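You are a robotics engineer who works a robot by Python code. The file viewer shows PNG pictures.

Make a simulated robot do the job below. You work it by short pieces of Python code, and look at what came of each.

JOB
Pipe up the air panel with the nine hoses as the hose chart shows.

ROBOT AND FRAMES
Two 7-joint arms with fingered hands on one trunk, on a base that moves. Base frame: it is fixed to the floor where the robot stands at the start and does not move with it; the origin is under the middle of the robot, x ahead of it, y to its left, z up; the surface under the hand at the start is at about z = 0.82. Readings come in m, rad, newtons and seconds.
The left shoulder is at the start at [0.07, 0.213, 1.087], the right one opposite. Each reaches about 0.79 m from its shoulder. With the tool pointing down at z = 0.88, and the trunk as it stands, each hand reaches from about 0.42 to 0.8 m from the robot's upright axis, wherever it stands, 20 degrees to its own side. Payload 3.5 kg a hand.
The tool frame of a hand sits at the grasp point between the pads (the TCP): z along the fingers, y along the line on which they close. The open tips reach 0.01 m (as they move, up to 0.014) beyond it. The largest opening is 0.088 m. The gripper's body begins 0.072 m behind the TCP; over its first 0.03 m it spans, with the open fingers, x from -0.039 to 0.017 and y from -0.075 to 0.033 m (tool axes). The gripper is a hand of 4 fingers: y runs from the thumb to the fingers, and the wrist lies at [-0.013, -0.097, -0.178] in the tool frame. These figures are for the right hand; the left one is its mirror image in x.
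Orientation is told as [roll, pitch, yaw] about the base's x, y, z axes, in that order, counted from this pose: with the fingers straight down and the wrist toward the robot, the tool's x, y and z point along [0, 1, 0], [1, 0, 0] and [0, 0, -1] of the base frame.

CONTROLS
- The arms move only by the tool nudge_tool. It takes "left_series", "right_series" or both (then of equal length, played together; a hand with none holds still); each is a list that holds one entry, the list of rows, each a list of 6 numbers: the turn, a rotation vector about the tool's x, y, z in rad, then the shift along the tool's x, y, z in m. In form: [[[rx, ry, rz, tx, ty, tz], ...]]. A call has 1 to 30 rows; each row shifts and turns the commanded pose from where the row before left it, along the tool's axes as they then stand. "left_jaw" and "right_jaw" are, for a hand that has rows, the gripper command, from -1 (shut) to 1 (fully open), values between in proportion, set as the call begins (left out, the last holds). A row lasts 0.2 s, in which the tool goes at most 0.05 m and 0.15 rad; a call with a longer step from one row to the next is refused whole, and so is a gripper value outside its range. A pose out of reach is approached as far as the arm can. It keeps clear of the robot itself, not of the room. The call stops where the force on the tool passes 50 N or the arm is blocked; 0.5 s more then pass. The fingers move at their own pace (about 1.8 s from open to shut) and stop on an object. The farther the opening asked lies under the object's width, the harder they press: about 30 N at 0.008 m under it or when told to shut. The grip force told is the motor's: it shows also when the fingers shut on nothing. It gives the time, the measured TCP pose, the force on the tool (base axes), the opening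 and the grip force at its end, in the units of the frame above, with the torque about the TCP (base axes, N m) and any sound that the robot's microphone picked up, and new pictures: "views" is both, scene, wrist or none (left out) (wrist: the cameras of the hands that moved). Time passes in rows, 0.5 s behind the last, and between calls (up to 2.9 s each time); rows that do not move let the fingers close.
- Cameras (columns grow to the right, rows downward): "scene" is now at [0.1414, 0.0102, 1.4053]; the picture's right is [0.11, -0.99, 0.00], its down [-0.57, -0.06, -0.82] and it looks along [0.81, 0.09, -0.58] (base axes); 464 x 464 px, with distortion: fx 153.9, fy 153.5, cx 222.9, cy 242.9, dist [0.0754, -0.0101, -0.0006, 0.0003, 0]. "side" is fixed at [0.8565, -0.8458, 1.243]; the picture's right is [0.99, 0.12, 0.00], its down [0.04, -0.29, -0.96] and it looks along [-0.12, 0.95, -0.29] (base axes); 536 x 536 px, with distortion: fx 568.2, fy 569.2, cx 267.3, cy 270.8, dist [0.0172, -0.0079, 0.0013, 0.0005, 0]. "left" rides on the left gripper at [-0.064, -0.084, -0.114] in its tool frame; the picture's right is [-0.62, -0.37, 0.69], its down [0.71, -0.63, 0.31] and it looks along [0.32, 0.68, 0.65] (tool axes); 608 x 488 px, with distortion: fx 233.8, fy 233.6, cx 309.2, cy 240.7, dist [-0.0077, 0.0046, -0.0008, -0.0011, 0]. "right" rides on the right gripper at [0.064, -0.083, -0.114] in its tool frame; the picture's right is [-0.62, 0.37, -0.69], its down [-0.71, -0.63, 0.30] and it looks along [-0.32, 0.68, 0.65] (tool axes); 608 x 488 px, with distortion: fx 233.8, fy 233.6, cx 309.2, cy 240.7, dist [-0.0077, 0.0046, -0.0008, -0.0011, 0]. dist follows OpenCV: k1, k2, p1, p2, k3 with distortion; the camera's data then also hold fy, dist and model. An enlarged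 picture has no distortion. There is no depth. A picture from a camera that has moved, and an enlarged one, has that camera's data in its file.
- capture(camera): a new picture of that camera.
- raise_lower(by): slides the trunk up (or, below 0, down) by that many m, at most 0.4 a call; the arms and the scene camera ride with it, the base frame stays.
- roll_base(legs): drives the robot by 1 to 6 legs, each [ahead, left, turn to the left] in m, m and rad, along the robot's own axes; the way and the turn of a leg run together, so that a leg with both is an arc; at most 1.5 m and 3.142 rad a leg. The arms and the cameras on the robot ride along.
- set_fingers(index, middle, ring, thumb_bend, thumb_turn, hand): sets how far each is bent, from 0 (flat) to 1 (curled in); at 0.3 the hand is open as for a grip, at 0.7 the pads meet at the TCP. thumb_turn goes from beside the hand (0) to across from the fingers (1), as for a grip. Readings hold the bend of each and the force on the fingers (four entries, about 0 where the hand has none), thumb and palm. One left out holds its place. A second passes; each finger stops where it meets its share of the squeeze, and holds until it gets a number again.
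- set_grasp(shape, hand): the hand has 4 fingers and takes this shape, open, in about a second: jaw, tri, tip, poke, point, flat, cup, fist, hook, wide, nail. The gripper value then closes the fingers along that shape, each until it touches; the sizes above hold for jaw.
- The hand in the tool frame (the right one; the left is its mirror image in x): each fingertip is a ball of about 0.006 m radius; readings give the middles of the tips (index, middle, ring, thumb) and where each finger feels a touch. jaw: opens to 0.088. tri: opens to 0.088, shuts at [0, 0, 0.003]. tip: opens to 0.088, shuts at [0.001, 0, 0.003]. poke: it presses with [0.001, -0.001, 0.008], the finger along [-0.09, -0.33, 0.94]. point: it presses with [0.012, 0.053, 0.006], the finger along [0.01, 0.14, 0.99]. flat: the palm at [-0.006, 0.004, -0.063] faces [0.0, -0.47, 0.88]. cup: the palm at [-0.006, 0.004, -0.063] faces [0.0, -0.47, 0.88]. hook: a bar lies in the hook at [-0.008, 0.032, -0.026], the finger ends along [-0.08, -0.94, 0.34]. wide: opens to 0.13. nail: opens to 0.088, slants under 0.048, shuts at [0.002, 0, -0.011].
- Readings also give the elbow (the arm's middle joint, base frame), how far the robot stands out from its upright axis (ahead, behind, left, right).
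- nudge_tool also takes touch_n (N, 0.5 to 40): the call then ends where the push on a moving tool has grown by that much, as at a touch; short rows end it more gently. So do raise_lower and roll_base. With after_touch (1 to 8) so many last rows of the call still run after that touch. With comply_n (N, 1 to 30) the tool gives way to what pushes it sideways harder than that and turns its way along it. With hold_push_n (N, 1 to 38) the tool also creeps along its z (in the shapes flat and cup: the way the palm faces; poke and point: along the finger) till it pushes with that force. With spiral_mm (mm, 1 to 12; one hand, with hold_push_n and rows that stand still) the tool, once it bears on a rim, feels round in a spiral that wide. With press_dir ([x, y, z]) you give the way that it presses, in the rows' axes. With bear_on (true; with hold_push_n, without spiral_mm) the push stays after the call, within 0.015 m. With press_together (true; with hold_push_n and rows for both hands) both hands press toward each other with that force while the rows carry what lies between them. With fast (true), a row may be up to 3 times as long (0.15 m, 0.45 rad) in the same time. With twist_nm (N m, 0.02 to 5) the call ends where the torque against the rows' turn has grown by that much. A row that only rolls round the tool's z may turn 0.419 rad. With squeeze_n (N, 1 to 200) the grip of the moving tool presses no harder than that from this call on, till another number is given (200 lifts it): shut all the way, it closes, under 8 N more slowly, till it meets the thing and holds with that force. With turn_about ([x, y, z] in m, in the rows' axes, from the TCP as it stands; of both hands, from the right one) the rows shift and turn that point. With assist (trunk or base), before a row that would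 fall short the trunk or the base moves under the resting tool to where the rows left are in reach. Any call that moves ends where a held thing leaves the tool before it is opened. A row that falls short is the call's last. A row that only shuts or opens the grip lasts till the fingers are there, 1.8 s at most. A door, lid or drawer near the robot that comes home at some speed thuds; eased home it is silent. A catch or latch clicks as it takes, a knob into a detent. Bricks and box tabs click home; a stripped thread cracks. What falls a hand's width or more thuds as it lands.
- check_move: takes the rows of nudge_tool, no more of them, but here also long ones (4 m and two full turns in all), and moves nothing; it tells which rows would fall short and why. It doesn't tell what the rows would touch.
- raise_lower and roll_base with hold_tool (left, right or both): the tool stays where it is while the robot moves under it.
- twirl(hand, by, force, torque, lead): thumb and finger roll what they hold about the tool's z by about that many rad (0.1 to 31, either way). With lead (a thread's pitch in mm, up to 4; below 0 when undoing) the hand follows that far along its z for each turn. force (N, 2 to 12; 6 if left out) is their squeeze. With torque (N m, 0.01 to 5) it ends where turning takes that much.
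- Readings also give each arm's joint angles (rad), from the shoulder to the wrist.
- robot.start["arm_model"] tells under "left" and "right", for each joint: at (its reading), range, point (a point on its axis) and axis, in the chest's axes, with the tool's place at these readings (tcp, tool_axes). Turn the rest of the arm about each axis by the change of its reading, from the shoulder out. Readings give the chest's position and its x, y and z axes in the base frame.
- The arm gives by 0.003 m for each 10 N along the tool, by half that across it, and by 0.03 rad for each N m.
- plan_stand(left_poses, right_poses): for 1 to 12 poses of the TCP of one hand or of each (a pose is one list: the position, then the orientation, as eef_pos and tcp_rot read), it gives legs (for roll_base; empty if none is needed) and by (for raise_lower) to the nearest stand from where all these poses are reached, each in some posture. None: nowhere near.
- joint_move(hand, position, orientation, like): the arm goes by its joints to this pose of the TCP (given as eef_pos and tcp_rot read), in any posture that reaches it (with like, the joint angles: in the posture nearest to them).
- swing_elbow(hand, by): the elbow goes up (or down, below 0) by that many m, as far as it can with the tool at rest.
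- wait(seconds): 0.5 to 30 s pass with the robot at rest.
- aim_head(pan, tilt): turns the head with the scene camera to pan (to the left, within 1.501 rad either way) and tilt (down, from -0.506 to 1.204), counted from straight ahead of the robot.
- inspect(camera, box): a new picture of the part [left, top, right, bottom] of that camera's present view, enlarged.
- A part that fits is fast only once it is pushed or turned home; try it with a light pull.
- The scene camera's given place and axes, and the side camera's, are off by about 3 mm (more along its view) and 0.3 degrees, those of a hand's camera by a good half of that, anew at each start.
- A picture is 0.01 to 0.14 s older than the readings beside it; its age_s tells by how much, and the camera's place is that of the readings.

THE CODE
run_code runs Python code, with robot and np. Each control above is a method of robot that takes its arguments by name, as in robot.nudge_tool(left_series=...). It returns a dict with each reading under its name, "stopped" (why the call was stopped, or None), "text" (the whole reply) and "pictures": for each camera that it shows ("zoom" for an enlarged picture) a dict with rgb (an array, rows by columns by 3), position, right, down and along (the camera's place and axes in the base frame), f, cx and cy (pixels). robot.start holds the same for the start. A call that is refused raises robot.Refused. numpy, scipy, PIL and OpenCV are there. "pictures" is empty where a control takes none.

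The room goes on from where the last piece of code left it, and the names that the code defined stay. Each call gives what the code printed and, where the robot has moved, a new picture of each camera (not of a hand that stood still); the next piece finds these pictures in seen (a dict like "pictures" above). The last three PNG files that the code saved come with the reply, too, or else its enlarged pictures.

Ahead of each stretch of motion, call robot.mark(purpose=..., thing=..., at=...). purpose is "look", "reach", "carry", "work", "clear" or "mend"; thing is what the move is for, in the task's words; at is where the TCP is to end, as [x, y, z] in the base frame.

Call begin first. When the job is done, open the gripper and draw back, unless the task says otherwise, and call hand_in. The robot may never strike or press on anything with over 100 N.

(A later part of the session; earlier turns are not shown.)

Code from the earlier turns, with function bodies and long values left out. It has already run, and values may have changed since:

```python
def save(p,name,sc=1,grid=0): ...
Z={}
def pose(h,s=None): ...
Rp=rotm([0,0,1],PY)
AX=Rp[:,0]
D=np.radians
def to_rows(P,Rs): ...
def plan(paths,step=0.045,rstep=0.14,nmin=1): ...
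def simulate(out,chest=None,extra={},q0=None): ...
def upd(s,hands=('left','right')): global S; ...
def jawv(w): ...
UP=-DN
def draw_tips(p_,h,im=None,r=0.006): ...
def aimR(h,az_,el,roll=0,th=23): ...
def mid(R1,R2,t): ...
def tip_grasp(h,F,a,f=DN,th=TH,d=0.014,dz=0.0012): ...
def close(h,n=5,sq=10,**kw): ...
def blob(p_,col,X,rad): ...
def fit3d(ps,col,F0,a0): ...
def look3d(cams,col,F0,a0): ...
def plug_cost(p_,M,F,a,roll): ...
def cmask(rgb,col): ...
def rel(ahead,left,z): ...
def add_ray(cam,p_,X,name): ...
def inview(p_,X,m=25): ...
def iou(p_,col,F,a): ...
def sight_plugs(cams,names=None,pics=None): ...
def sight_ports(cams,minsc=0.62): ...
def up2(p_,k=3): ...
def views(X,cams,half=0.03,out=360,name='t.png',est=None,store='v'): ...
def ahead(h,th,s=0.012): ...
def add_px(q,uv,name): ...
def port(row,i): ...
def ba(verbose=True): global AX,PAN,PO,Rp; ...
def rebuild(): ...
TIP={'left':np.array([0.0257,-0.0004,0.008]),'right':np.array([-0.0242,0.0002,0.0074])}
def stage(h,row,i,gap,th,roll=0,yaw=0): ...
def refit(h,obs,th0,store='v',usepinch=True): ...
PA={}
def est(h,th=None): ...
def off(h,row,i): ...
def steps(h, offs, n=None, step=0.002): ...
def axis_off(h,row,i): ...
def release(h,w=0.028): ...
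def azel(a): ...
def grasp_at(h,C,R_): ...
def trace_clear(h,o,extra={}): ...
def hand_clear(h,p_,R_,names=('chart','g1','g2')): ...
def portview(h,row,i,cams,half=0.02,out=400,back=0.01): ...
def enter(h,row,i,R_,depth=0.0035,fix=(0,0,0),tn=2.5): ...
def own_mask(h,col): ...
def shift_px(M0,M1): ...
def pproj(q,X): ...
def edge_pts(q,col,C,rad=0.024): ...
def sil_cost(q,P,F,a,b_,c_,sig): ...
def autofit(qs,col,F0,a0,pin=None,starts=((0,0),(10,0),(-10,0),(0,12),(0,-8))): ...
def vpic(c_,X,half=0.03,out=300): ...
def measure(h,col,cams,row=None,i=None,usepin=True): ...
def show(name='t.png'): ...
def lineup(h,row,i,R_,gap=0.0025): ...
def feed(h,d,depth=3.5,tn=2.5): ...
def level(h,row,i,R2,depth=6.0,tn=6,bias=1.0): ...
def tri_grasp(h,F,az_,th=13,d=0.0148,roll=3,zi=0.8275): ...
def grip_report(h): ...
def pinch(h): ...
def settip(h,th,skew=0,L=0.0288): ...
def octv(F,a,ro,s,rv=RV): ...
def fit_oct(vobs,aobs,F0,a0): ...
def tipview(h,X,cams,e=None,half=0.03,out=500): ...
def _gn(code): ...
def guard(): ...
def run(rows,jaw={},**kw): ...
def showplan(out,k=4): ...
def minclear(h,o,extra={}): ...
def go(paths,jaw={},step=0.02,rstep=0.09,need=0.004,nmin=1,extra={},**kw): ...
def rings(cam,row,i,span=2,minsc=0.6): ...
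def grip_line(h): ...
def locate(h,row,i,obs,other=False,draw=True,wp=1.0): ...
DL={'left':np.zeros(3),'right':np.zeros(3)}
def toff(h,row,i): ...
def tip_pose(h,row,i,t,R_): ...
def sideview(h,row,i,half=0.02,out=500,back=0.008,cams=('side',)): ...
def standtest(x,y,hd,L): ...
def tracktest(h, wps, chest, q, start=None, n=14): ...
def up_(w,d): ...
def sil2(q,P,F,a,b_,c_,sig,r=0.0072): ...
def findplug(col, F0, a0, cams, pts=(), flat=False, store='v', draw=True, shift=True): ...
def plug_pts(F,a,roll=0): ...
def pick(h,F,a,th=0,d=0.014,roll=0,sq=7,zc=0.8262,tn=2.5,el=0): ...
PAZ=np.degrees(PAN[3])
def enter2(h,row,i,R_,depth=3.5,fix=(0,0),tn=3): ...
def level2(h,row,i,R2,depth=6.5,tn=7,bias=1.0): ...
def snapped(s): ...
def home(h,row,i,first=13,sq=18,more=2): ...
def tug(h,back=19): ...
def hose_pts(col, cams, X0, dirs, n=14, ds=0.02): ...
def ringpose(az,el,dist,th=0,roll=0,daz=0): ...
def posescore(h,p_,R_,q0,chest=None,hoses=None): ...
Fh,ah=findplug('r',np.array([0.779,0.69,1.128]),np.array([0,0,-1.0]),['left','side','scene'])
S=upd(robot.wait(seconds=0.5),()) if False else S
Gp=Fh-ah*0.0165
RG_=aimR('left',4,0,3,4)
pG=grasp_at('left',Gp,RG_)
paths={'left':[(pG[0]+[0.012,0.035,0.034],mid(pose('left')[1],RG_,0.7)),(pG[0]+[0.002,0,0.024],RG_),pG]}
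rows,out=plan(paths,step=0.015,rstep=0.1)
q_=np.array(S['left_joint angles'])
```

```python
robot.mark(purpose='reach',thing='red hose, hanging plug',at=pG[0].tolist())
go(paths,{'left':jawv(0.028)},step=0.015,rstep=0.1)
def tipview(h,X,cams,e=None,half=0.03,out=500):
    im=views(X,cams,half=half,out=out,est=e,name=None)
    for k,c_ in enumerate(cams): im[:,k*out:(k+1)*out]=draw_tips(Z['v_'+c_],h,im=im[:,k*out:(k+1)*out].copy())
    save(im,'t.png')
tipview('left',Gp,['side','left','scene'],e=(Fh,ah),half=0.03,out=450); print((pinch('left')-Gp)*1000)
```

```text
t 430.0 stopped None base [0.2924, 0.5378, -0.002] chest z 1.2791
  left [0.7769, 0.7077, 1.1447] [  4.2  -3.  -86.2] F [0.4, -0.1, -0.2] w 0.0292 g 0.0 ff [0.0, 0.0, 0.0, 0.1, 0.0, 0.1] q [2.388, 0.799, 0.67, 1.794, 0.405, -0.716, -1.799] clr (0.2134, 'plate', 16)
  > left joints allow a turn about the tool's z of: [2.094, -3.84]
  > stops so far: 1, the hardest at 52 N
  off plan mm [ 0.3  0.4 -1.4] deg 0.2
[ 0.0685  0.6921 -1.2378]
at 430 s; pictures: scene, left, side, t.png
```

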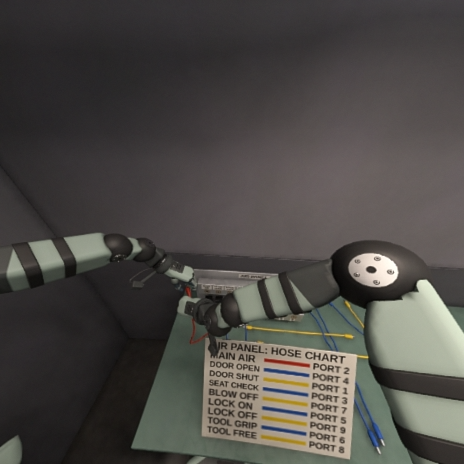

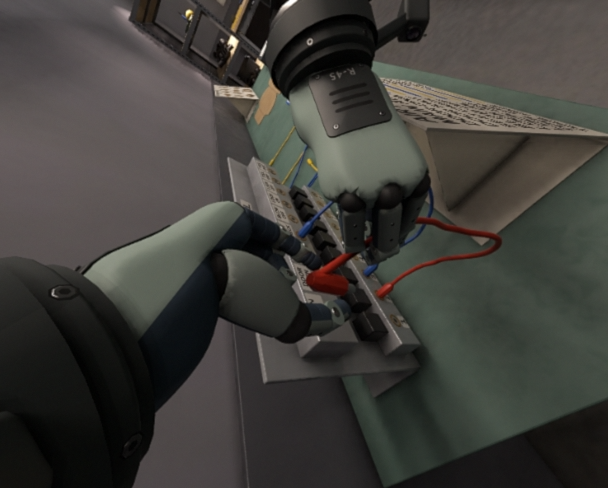

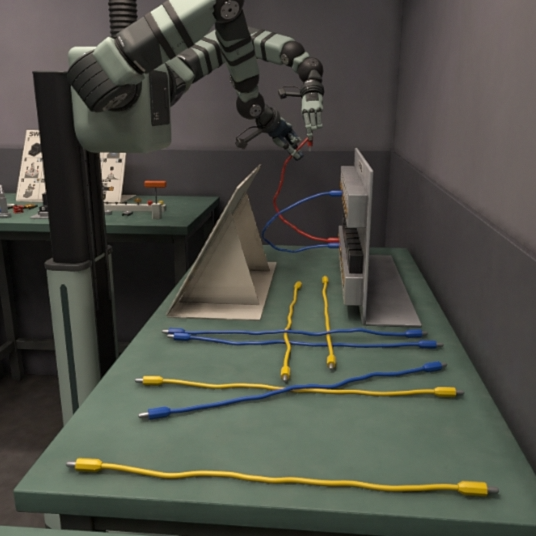

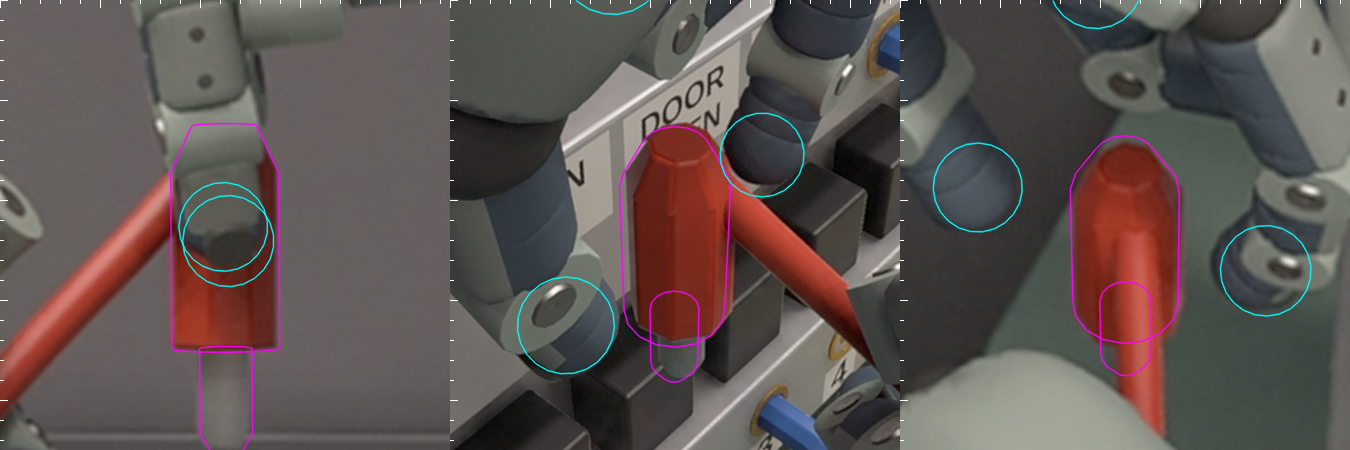

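```python
close('left',n=4,sq=7); grip_report('left')
pl_,Rl_=pose('left'); r_=0.0105
P_=[pl_+np.array([np.sin(t)*r_*1.15,0,(1-np.cos(t))*r_]) for t in np.linspace(0,D(66),6)]
if S['left_width']>0.003:
    run({'left':to_rows(np.array(P_),[Rl_]*6)}); grip_report('left')
tipview('left',Gp+[0.008,0,0.004],['side','left'],half=0.035,out=450)
```

```text
t 432.2 stopped None base [0.2924, 0.5378, -0.002] chest z 1.2791
  left [0.7773, 0.7086, 1.1455] [  4.4  -3.1 -86.1] F [0.0, 0.5, -0.5] w 0.0082 g 7.1 ff [6.7, 0.1, 0.1, 0.1, 6.9, 0.0] q [2.388, 0.798, 0.672, 1.792, 0.405, -0.717, -1.799] clr (0.2138, 'plate', 16)
  > left_mean force: [0.0, -0.11, 0.01]
  > left_touch: [[-0.0008, 0.0055, 0.0035], -, -, [-0.0005, -0.0088, 0.0036]]
  > right_mean force: [-0.2, -0.15, -0.47]
  > left joints allow a turn about the tool's z of: [2.094, -3.84]
  > stops so far: 1, the hardest at 52 N
 tips [[-1.8, 9.1, 4.2], [6.4, -3.2, -47.1], [0.3, -11.8, 3.1]] touch [[-0.8, 5.5, 3.5], None, [-0.5, -8.8, 3.6]]
t 433.5 stopped None base [0.2924, 0.5378, -0.002] chest z 1.2791
  left [0.7885, 0.7089, 1.1524] [  4.4  -3.1 -86.1] F [-1.5, -0.9, -0.4] w 0.0077 g 7.2 ff [7.1, 0.1, 0.0, 0.0, 6.7, 0.0] q [2.374, 0.77, 0.679, 1.738, 0.396, -0.75, -1.796] clr (0.2127, 'plate', 16)
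  > left_touch: [[-0.0007, 0.0066, 0.0032], -, -, [0.0002, -0.0065, 0.0027]]
  > left joints allow a turn about the tool's z of: [2.269, -3.665]
  > stops so far: 1, the hardest at 52 N
 tips [[-2.5, 10.5, 3.8], [6.7, -2.4, -49.7], [0.3, -11.8, 3.1]] touch [[-0.7, 6.6, 3.2], None, [0.2, -6.5, 2.7]]
at 434 s; pictures: scene, left, side, t.png
```

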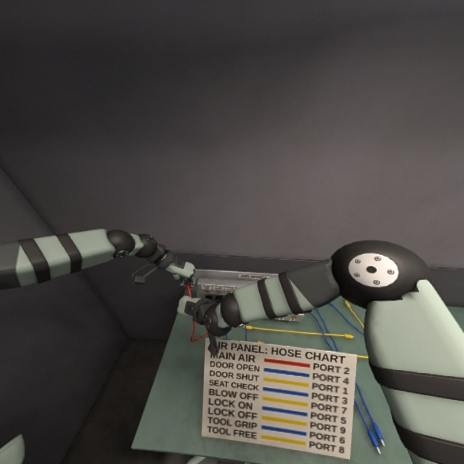

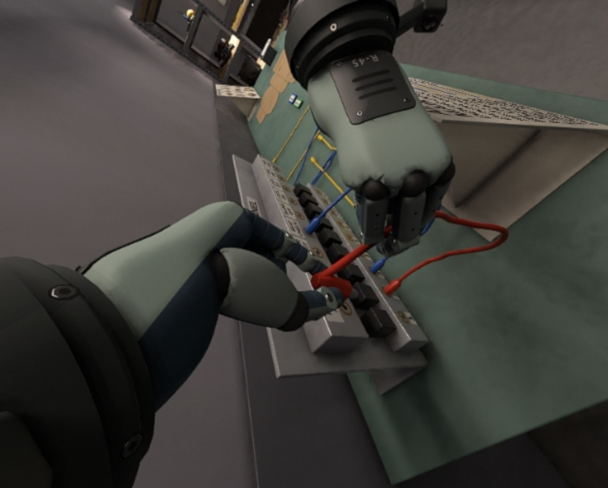

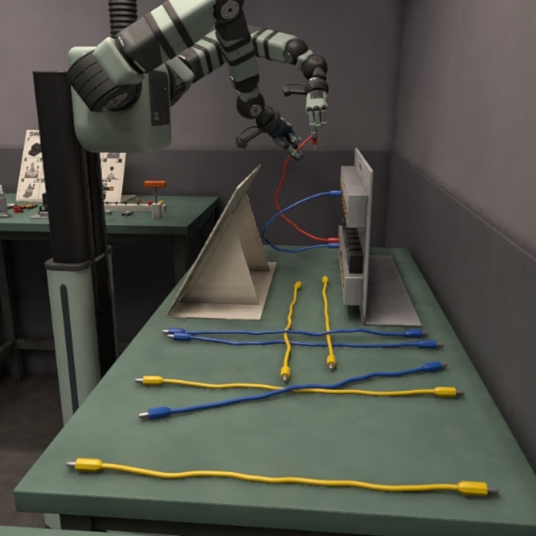

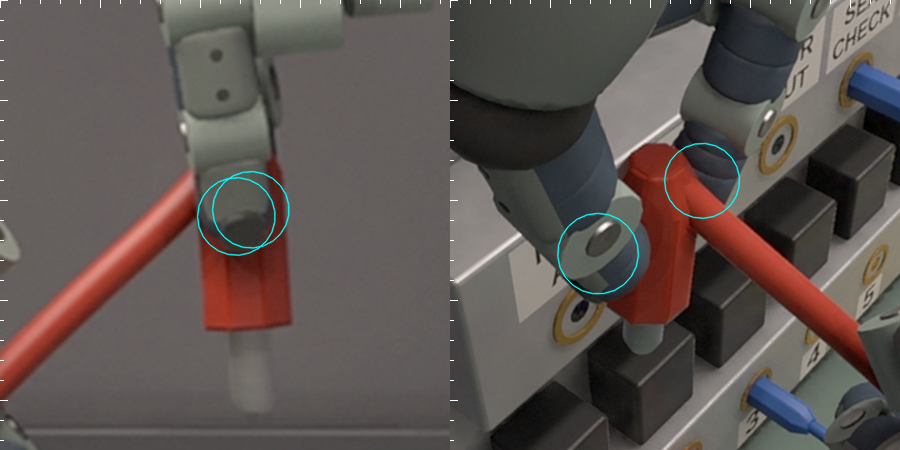

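```python
pr_,Rr_=pose('right')
robot.mark(purpose='clear',thing='red hose (right hand)',at=[0.775,0.42,1.17])
release('right',0.036)
wR=(np.array([0.775,0.42,1.17]),aimR('right',-35,0,8,12))
go({'right':[(pr_-Rr_[:,2]*0.045+[0,-0.01,0],Rr_),(np.array([0.735,0.57,1.17]),mid(Rr_,wR[1],0.45)),wR]},step=0.03,rstep=0.12)
def pinch_pose(h,G,R_): return np.array(G)-R_@grip_line(h)[0],R_
R40=aimR('left',PAZ,0,3,40); Eu=port('U',1)+UP*(1.075-port('U',1)[2])
robot.mark(purpose='carry',thing='red hose to MAIN AIR',at=(port('U',1)-AX*0.036).tolist())
go({'left':[pinch_pose('left',Eu-AX*0.03+[0,0.015,0.055],mid(pose('left')[1],R40,0.7)),pinch_pose('left',Eu-AX*0.0125+UP*0.033,R40)]},step=0.015,rstep=0.09); grip_report('left')
tipview('left',Eu+[-0.008,0,0.012],['side','left'],half=0.04,out=450); print(Eu)
```

```text
t 434.7 stopped None base [0.2924, 0.5378, -0.002] chest z 1.2791
  right [0.7464, 0.6862, 1.0999] [-41.9  -5.1  90. ] F [0.9, 0.6, -0.2] w 0.0356 g 0.0 ff [0.0, 0.1, 0.0, 0.0, 0.0, 0.1] q [2.199, -0.068, 0.946, 1.967, 0.272, 0.548, -1.435] clr (0.1096, 'chart', 16)
  > left_mean force: [-0.54, -0.24, -0.38]
  > left_touch: [[-0.0006, 0.0057, 0.0032], -, -, [0.0002, -0.0069, 0.0032]]
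  > right_mean force: [0.0, -0.18, 0.05]
  > right joints allow a turn about the tool's z of: [0.698, -1.047]
  > stops so far: 1, the hardest at 52 N
t 438.3 stopped None base [0.2924, 0.5378, -0.002] chest z 1.2785
  right [0.7729, 0.418, 1.1704] [-11.8  -8.2  54.5] F [-0.1, -0.1, 0.1] w 0.0351 g 0.0 ff [0.0, 0.1, 0.0, 0.0, 0.0, 0.1] q [2.496, 0.791, 0.785, 2.171, 0.49, 0.002, -1.187] clr (0.2072, 'chart', 16)
  > left_touch: [[0.0001, 0.0057, 0.0031], -, -, [0.0001, -0.007, 0.0037]]
  > right joints allow a turn about the tool's z of: [2.967, -2.443]
  > stops so far: 1, the hardest at 52 N
  off plan mm [-2.1 -2.   0.4] deg 0.6
t 441.2 stopped None base [0.2924, 0.5378, -0.002] chest z 1.2794
  left [0.8472, 0.6627, 1.1079] [ 39.8  -2.9 -87.9] F [-0.5, -0.6, -0.6] w 0.0077 g 7.0 ff [7.0, 0.1, 0.0, 0.0, 7.0, 0.1] q [2.218, 0.784, 0.675, 1.967, 0.112, 0.009, -2.152] clr (0.1682, 'plate', 16)
  > left_touch: [[0.0, 0.0058, 0.0033], -, -, [0.0007, -0.0071, 0.0029]]
  > left joints allow a turn about the tool's z of: [1.745, -2.443]
  > stops so far: 1, the hardest at 52 N
  off plan mm [ 0.2  1.6 -3.1] deg 0.4
 tips [[-2.5, 10.5, 3.8], [6.7, -2.4, -49.7], [0.3, -11.8, 3.1]] touch [[0.0, 5.8, 3.3], None, [0.7, -7.1, 2.9]]
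[0.8612 0.662  1.075 ]
at 441 s; pictures: scene, right, left, side, t.png
```

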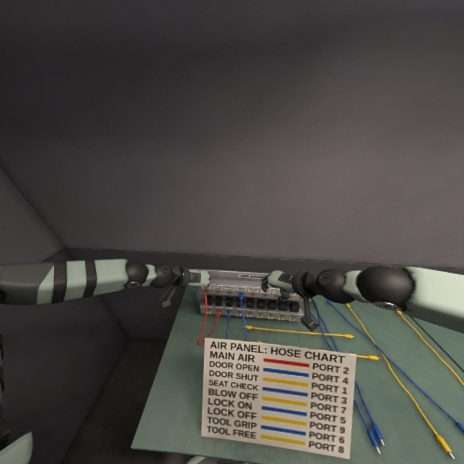

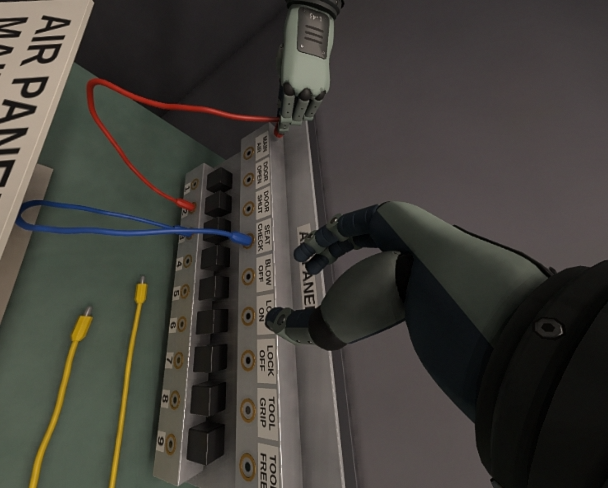

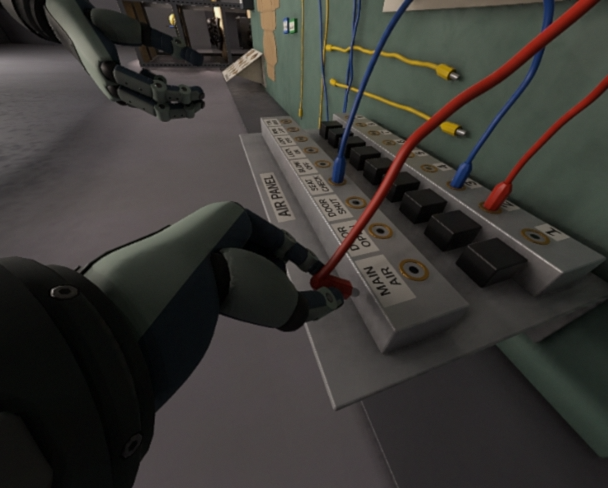

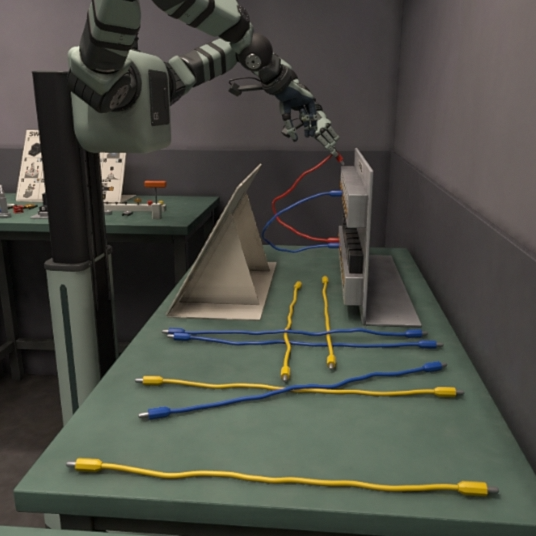

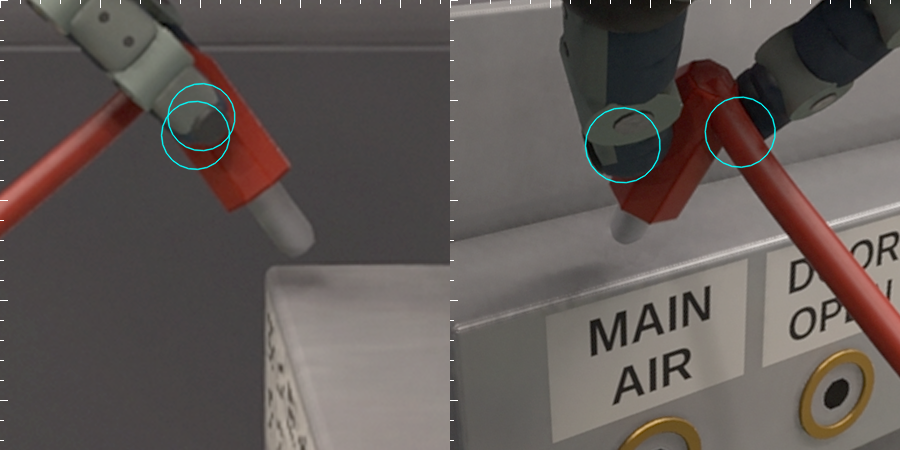

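```python
pl_,Rl_=pose('left')
run(steps('left',[(2.5,-1,-4),(-3.5,0,-7),(-5,0,-9),(-4,0,-6),(-2,0,-5)],step=0.004),touch_n=5); grip_report('left')
tipview('left',Eu+[-0.012,0,0.003],['side','left'],half=0.035,out=450)
```

```text
t 443.8 stopped None base [0.2924, 0.5378, -0.002] chest z 1.2794
  left [0.8345, 0.6608, 1.0782] [ 39.9  -2.9 -87.7] F [0.5, 0.8, 0.4] w 0.0077 g 6.9 ff [7.0, 0.1, 0.0, 0.1, 7.0, 0.0] q [2.15, 0.789, 0.646, 1.998, 0.051, 0.082, -2.21] clr (0.1562, 'chart', 16)
  > left_touch: [[-0.0003, 0.007, 0.0029], -, -, [0.0012, -0.0071, 0.0028]]
  > left joints allow a turn about the tool's z of: [1.745, -1.396]
  > stops so far: 1, the hardest at 52 N
 tips [[-2.5, 10.5, 3.8], [6.7, -2.4, -49.7], [0.6, -11.5, 1.8]] touch [[-0.3, 7.0, 2.9], None, [1.2, -7.1, 2.8]]
at 444 s; pictures: scene, left, side, t.png
```

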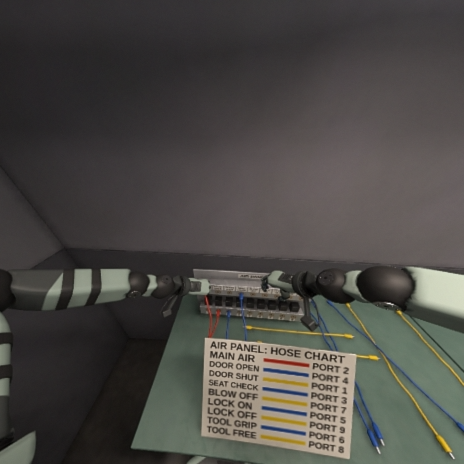

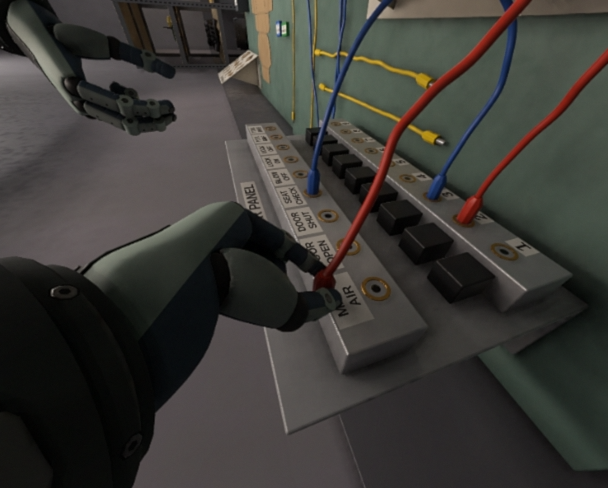

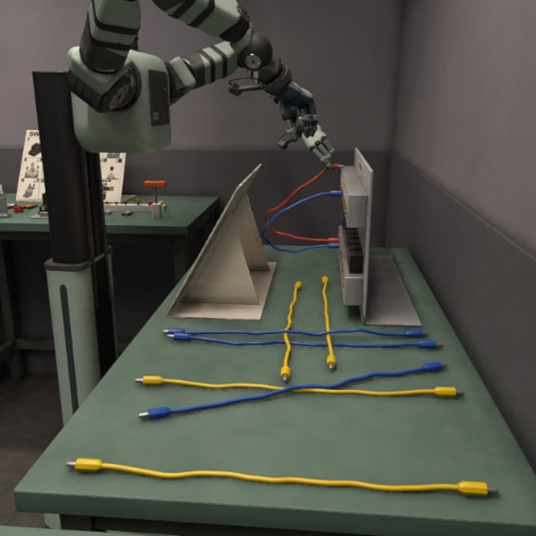

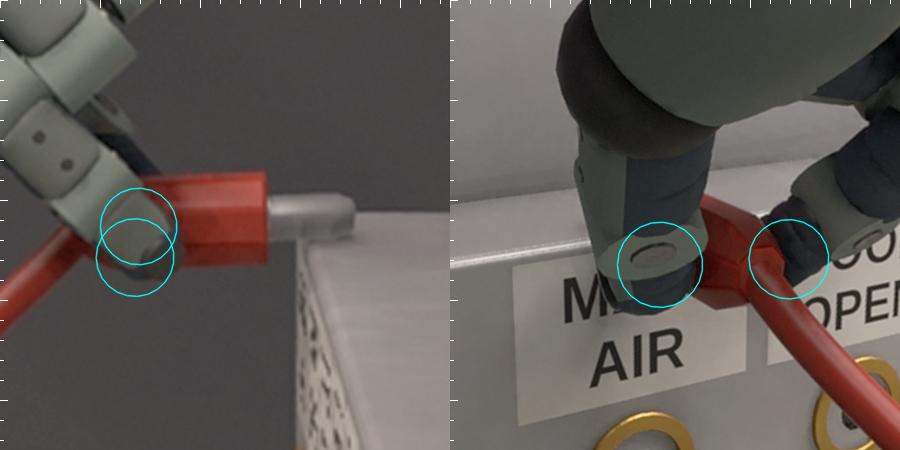

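```python
def settip2(h,th,L,skew=0):
    a=np.array([np.cos(D(th))*(1 if h=='left' else -1),np.sin(D(skew)),np.sin(D(th))]); PA[h]=a/np.linalg.norm(a); TIP[h]=grip_line(h)[0]+PA[h]*L; DL[h]=np.zeros(3)
settip2('left',39,0.033)
pl_,Rl_=pose('left'); RU=aimR('left',PAZ,0,3,39)
go({'left':[(pl_+[-0.012,0,0.001],Rl_),(pl_+[-0.017,0,-0.012],Rl_),tip_pose('left','U',1,(-6,0,0),RU)]},step=0.008); grip_report('left')
sideview('left','U',1,cams=('side','left','right'),back=0.018,half=0.03)
```

```text
t 446.5 stopped None base [0.2924, 0.5378, -0.002] chest z 1.279
  left [0.8215, 0.6596, 1.0343] [ 39.2  -3.3 -88.3] F [0.7, 0.1, -0.7] w 0.0077 g 7.8 ff [7.1, 0.1, 0.0, 0.0, 7.2, 0.0] q [2.026, 0.798, 0.628, 2.004, -0.031, 0.134, -2.3] clr (0.1251, 'chart', 16)
  > left_touch: [[-0.0003, 0.0055, 0.0027], -, -, [0.0003, -0.0066, 0.0028]]
  > left joints allow a turn about the tool's z of: [1.745, -1.396]
  > stops so far: 1, the hardest at 52 N
  off plan mm [ 0.8 -1.   0.6] deg 0.4
 tips [[-0.9, 9.5, 3.7], [6.7, -2.4, -49.7], [0.0, -11.8, 3.2]] touch [[-0.3, 5.5, 2.7], None, [0.3, -6.6, 2.8]]
at 446 s; pictures: scene, left, side, t.png
```

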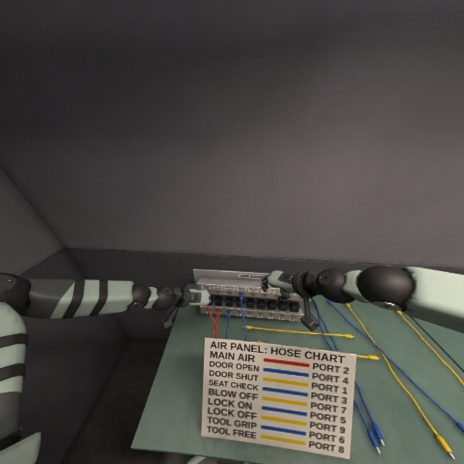

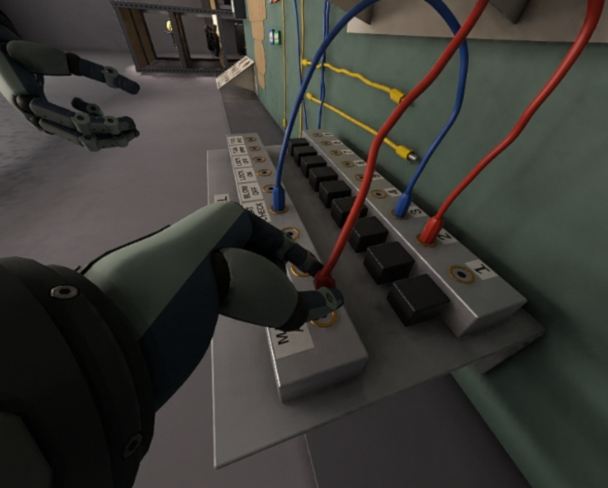

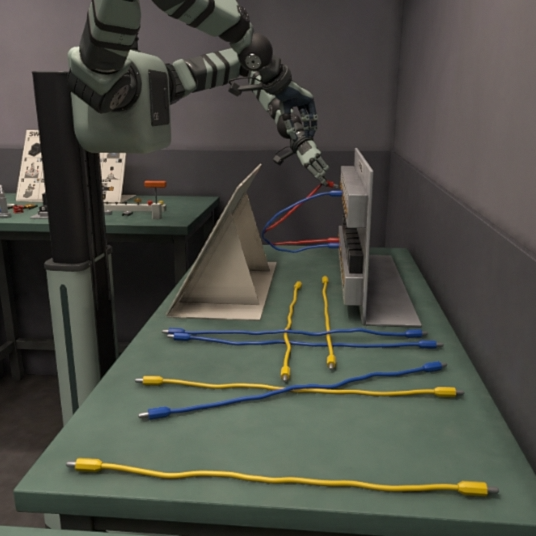

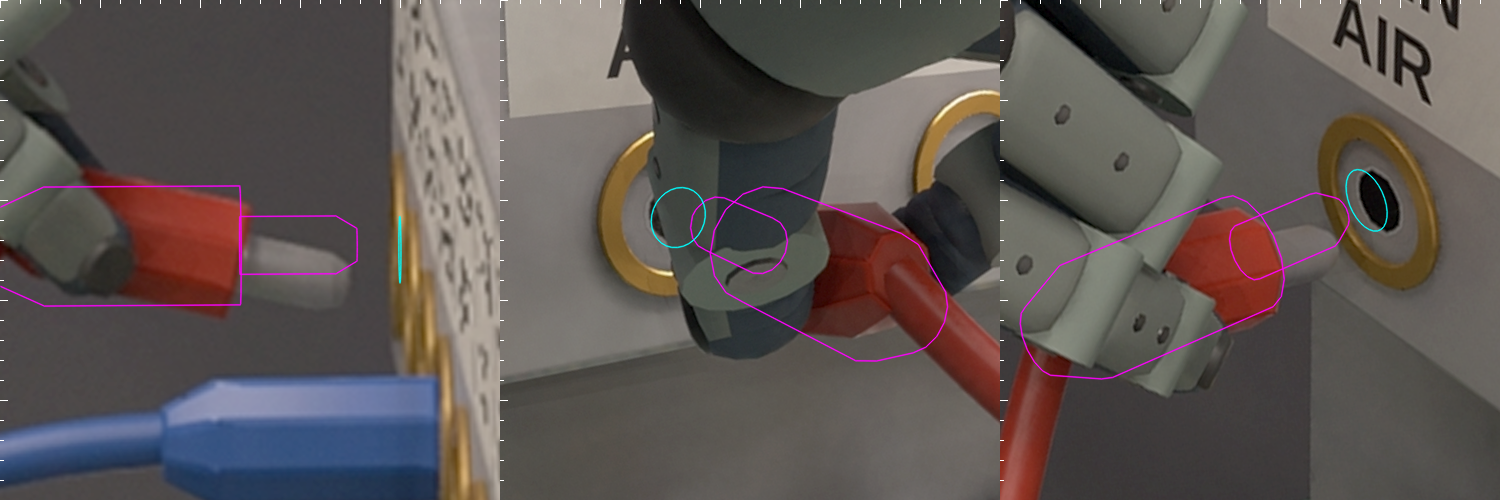

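```python
d=locate('left','U',1,[('side',(348,284),0.014),('side',(238,262),0),('left',(397,262),-0.0298),('right',(333,243),0.014)])
```

```text
rings left U3(0.4,0.4|0.60) L1(0.4,1.6|0.84) L3(1.4,2.0|0.65)
 rings right U1(-2.2,0.8|0.79) U2(-1.8,0.8|0.81) U3(-1.4,0.8|0.82) L1(-2.8,2.6|0.78)
left F_tool [14.  -1.9 17. ] tip_tool [22.6 -2.5 28. ] theta 51.8  skew -2.5
  chi 3.1 hand offset [-1.3  0.5  0. ] grip centre behind front 19.7
tip to port (in, left, up) mm [-5.8  1.3 -4.6] plug yaw 1.8 pitch -12.8
at 446 s; pictures: t.png
```

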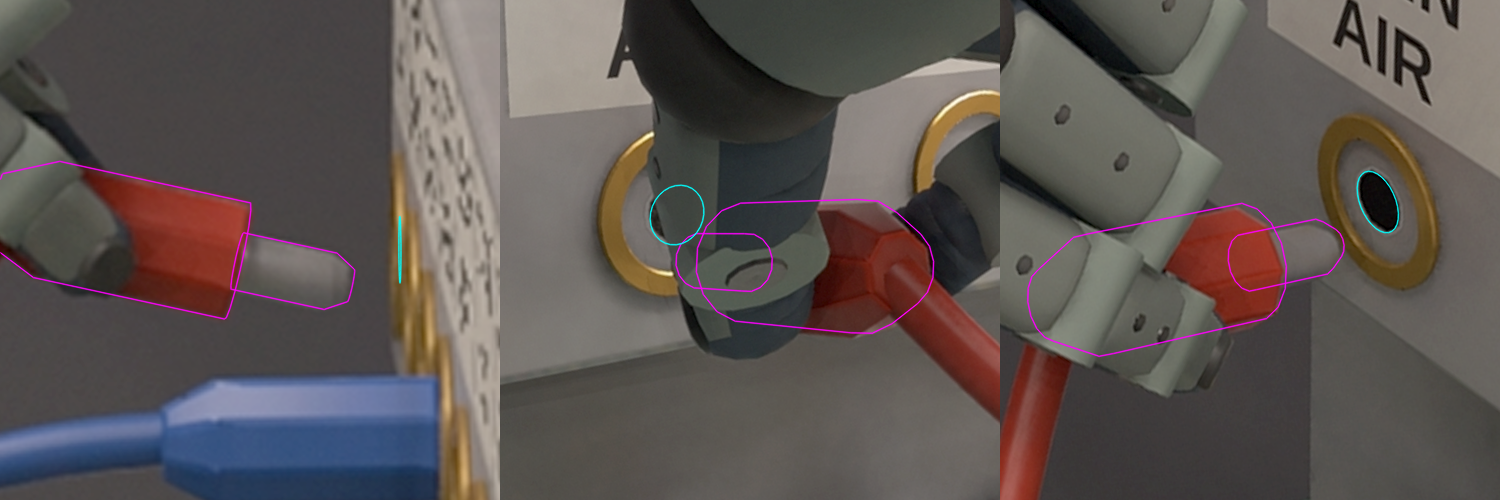

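```python
THING='red hose into MAIN AIR'
enter2('left','U',1,aimR('left',PAZ-1,0,3,41),fix=(0,0.4))
sideview('left','U',1,cams=('side','right'),back=0.014,half=0.025)
```

```text
t 447.4 stopped None base [0.2924, 0.5378, -0.002] chest z 1.279
  left [0.8245, 0.6604, 1.0366] [ 40.5  -2.6 -89.4] F [-0.4, -0.2, 0.5] w 0.0077 g 7.0 ff [7.2, 0.0, 0.0, 0.0, 7.1, 0.1] q [2.035, 0.796, 0.627, 2.0, -0.037, 0.127, -2.325] clr (0.1277, 'chart', 16)
  > left_touch: [[-0.0006, 0.0065, 0.0029], -, -, [0.0001, -0.0079, 0.0031]]
  > left joints allow a turn about the tool's z of: [1.745, -1.396]
  > stops so far: 1, the hardest at 52 N
  off plan mm [-0.1  1.6 -1.6] deg 0.6
tip to port (in, left, up) mm [-2.6  1.5 -1.4] plug yaw 0.8 pitch -11.4
t 448.8 stopped None base [0.2924, 0.5378, -0.002] chest z 1.279
  left [0.8299, 0.6598, 1.0403] [ 40.3  -2.8 -89.3] F [0.0, 0.5, 0.3] w 0.0071 g 7.2 ff [6.7, 0.1, 0.1, 0.0, 7.3, 0.0] q [2.033, 0.782, 0.632, 1.979, -0.035, 0.117, -2.313] clr (0.1295, 'chart', 16)
  > left_touch: [[-0.0015, 0.0064, 0.0027], -, -, [0.0008, -0.0081, 0.0036]]
  > left joints allow a turn about the tool's z of: [1.745, -1.396]
  > stops so far: 1, the hardest at 52 N
tip to port (in, left, up) mm [2.7 0.8 2.2] plug yaw 1.0 pitch -11.6
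 tips [[-0.9, 9.5, 3.7], [6.7, -2.4, -49.7], [1.6, -13.1, 3.0]] touch [[-1.5, 6.4, 2.7], None, [0.8, -8.1, 3.6]]
at 449 s; pictures: scene, left, side, t.png
```

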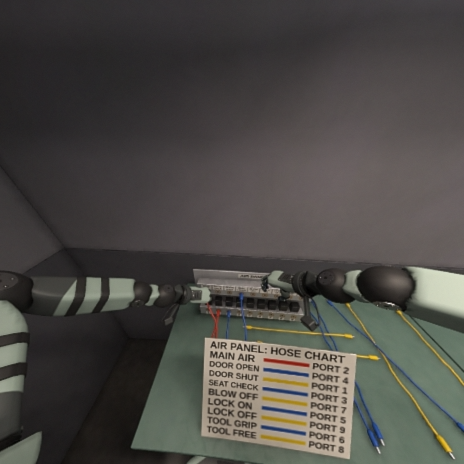

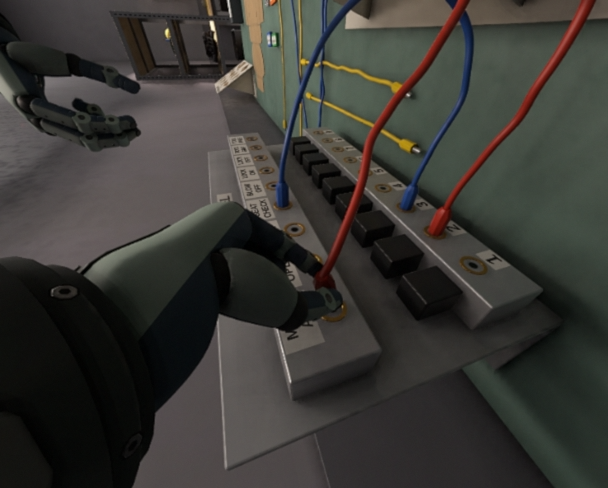

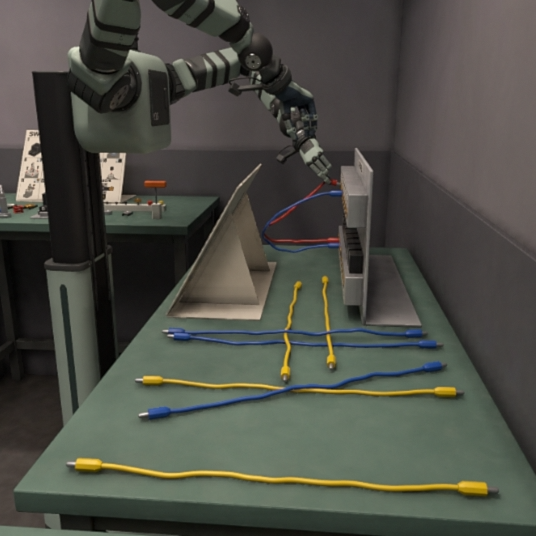

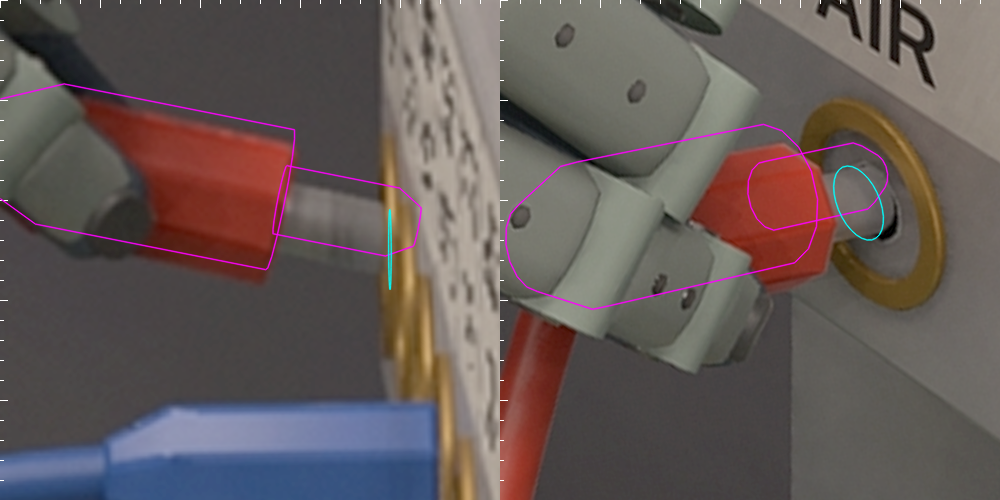

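```python
DL['left']=DL['left']+[0,-0.0005,-0.0014]
def home(h,row,i,first=15,sq=20,more=2):
    d=toff(h,row,i)*1000
    r_=steps(h,[(2.5,-d[1]*0.4,-d[2]*0.4),(first-2.5,0,0)],step=0.002); r_[h]=[[0.0]*6]*2+r_[h]
    s=run(r_,{h:-1},squeeze_n=sq,touch_n=22)
    for k in range(more):
        if snapped(s) or -np.array(s[h+'_contact_force'])@AX>24 or s['stopped']: break
        s=run(steps(h,[(5,0,0)],step=0.0017))
    grip_report(h); print('SNAP' if snapped(s) else 'no snap'); return snapped(s)
s_=level2('left','U',1,aimR('left',PAZ-1,0,3,38))
if not s_['stopped']: home('left','U',1)
sideview('left','U',1,cams=('side','right'),back=0.014,half=0.025)
```

```text
t 450.0 stopped None base [0.2923, 0.5378, -0.002] chest z 1.2794
  left [0.8322, 0.659, 1.0326] [ 38.4  -3.  -89.4] F [-3.6, -0.4, 0.7] w 0.0071 g 7.6 ff [7.2, 0.0, 0.0, 0.1, 7.9, 0.0] q [2.016, 0.763, 0.634, 1.939, -0.03, 0.077, -2.283] clr (0.1327, 'chart', 16)
  > left_touch: [[-0.0019, 0.0057, 0.0026], -, -, [0.0002, -0.0083, 0.0025]]
  > left joints allow a turn about the tool's z of: [1.745, -1.396]
  > stops so far: 1, the hardest at 52 N
tip to port (in, left, up) mm [ 5.7 -1.1 -0.3] plug yaw 0.0 pitch 0.0
t 452.6 stopped None base [0.2922, 0.5378, -0.002] chest z 1.2794
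  left [0.8391, 0.6598, 1.0321] [ 37.9  -3.  -89.9] F [-14.9, 1.8, 0.1] w 0.0063 g 19.8 ff [20.3, 0.1, 0.0, 0.0, 22.4, 0.0] q [2.002, 0.738, 0.641, 1.883, -0.031, 0.033, -2.267] clr (0.131, 'plate', 16)
  > left_touch: [[-0.0009, 0.0066, 0.0031], -, -, [-0.0003, -0.0067, 0.0018]]
  > left joints allow a turn about the tool's z of: [1.745, -2.618]
  > stops so far: 1, the hardest at 52 N
t 453.5 stopped None base [0.2923, 0.5378, -0.002] chest z 1.2794
  left [0.8432, 0.6598, 1.0314] [ 37.9  -3.  -89.8] F [-17.1, 1.4, 0.9] w 0.0063 g 19.4 ff [20.7, 0.0, 0.0, 0.1, 22.9, 0.0] q [1.997, 0.73, 0.642, 1.862, -0.033, 0.019, -2.26] clr (0.1273, 'plate', 16)
  > left_touch: [[-0.0016, 0.006, 0.0029], -, -, [-0.0013, -0.0065, 0.0031]]
  > left joints allow a turn about the tool's z of: [1.745, -2.793]
  > heard: snap
  > stops so far: 1, the hardest at 52 N
 tips [[-1.2, 9.0, 3.1], [6.7, -2.4, -49.7], [-1.4, -9.7, 2.1]] touch [[-1.6, 6.0, 2.9], None, [-1.3, -6.5, 3.1]]
SNAP
at 454 s; pictures: scene, left, side, t.png
```

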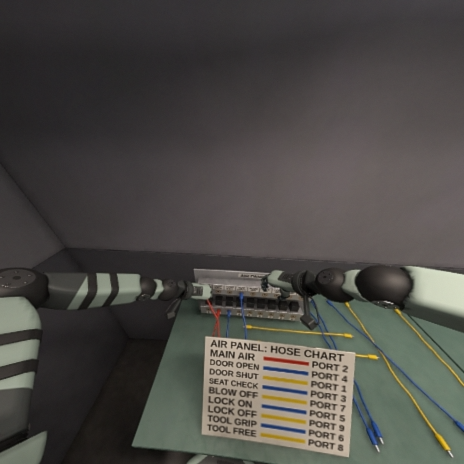

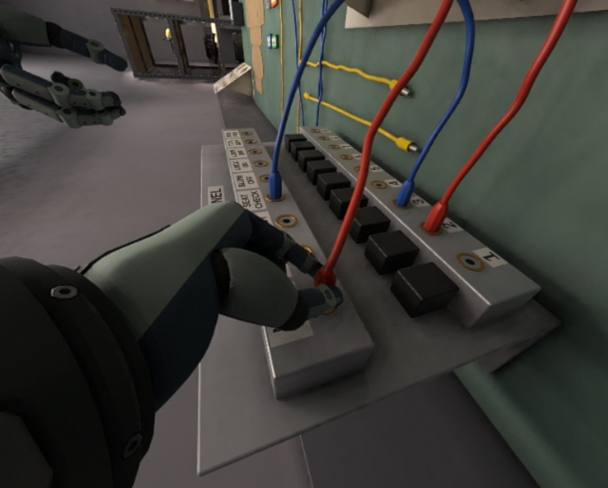

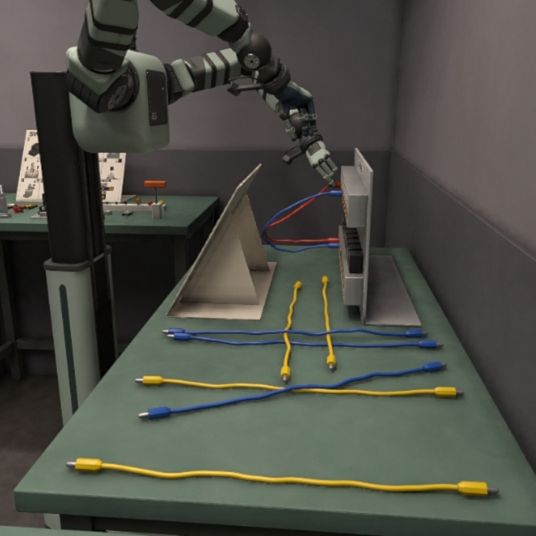

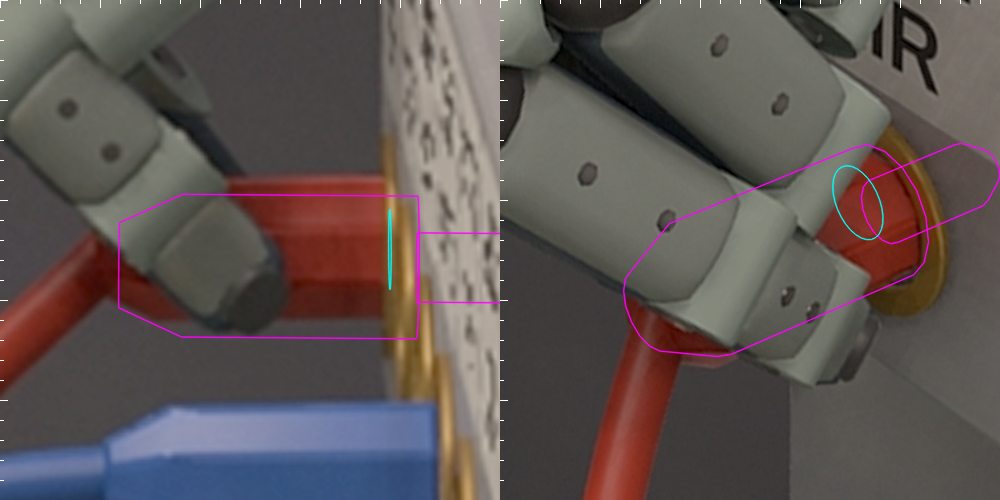

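```python
def tug(h):
    f=Rp.T@np.array(S[h+'_contact_force']); b=-f[0]*0.72+5
    run(steps(h,[(-b,f[1]*0.3,f[2]*0.3)],step=0.003),squeeze_n=15); print('pull N %.1f'%(np.array(S[h+'_contact_force'])@AX))
tug('left')
imA=views(port('U',1)-AX*0.014,['side'],half=0.03,out=330,name=None)
ims=[views(np.array([x_,y_,0.827]),['side'],half=0.05,out=330,name=None) for x_,y_ in ((1.01,0.135),(0.60,0.11),(1.01,0.02),(0.63,-0.165),(1.015,-0.06),(0.595,-0.08),(1.01,-0.28),(0.585,-0.29),(0.785,-0.03))]
ims=[imA]+ims; save(np.vstack([np.hstack(ims[:5]),np.hstack(ims[5:])]),'t.png')
```

```text
t 455.1 stopped None base [0.2926, 0.5377, -0.002] chest z 1.2797
  left [0.8397, 0.6613, 1.0322] [ 38.7  -3.  -89.1] F [4.7, 0.8, -0.2] w 0.006 g 15.2 ff [13.6, 0.0, 0.0, 0.0, 14.1, 0.1] q [2.004, 0.766, 0.649, 1.92, -0.024, 0.07, -2.288] clr (0.1331, 'up', 16)
  > left_touch: [[-0.0013, 0.0058, 0.0026], -, -, [0.0026, -0.0063, 0.0027]]
  > left joints allow a turn about the tool's z of: [1.745, -1.571]
  > stops so far: 1, the hardest at 52 N
pull N 4.7
at 455 s; pictures: scene, right, left, side, t.png
```

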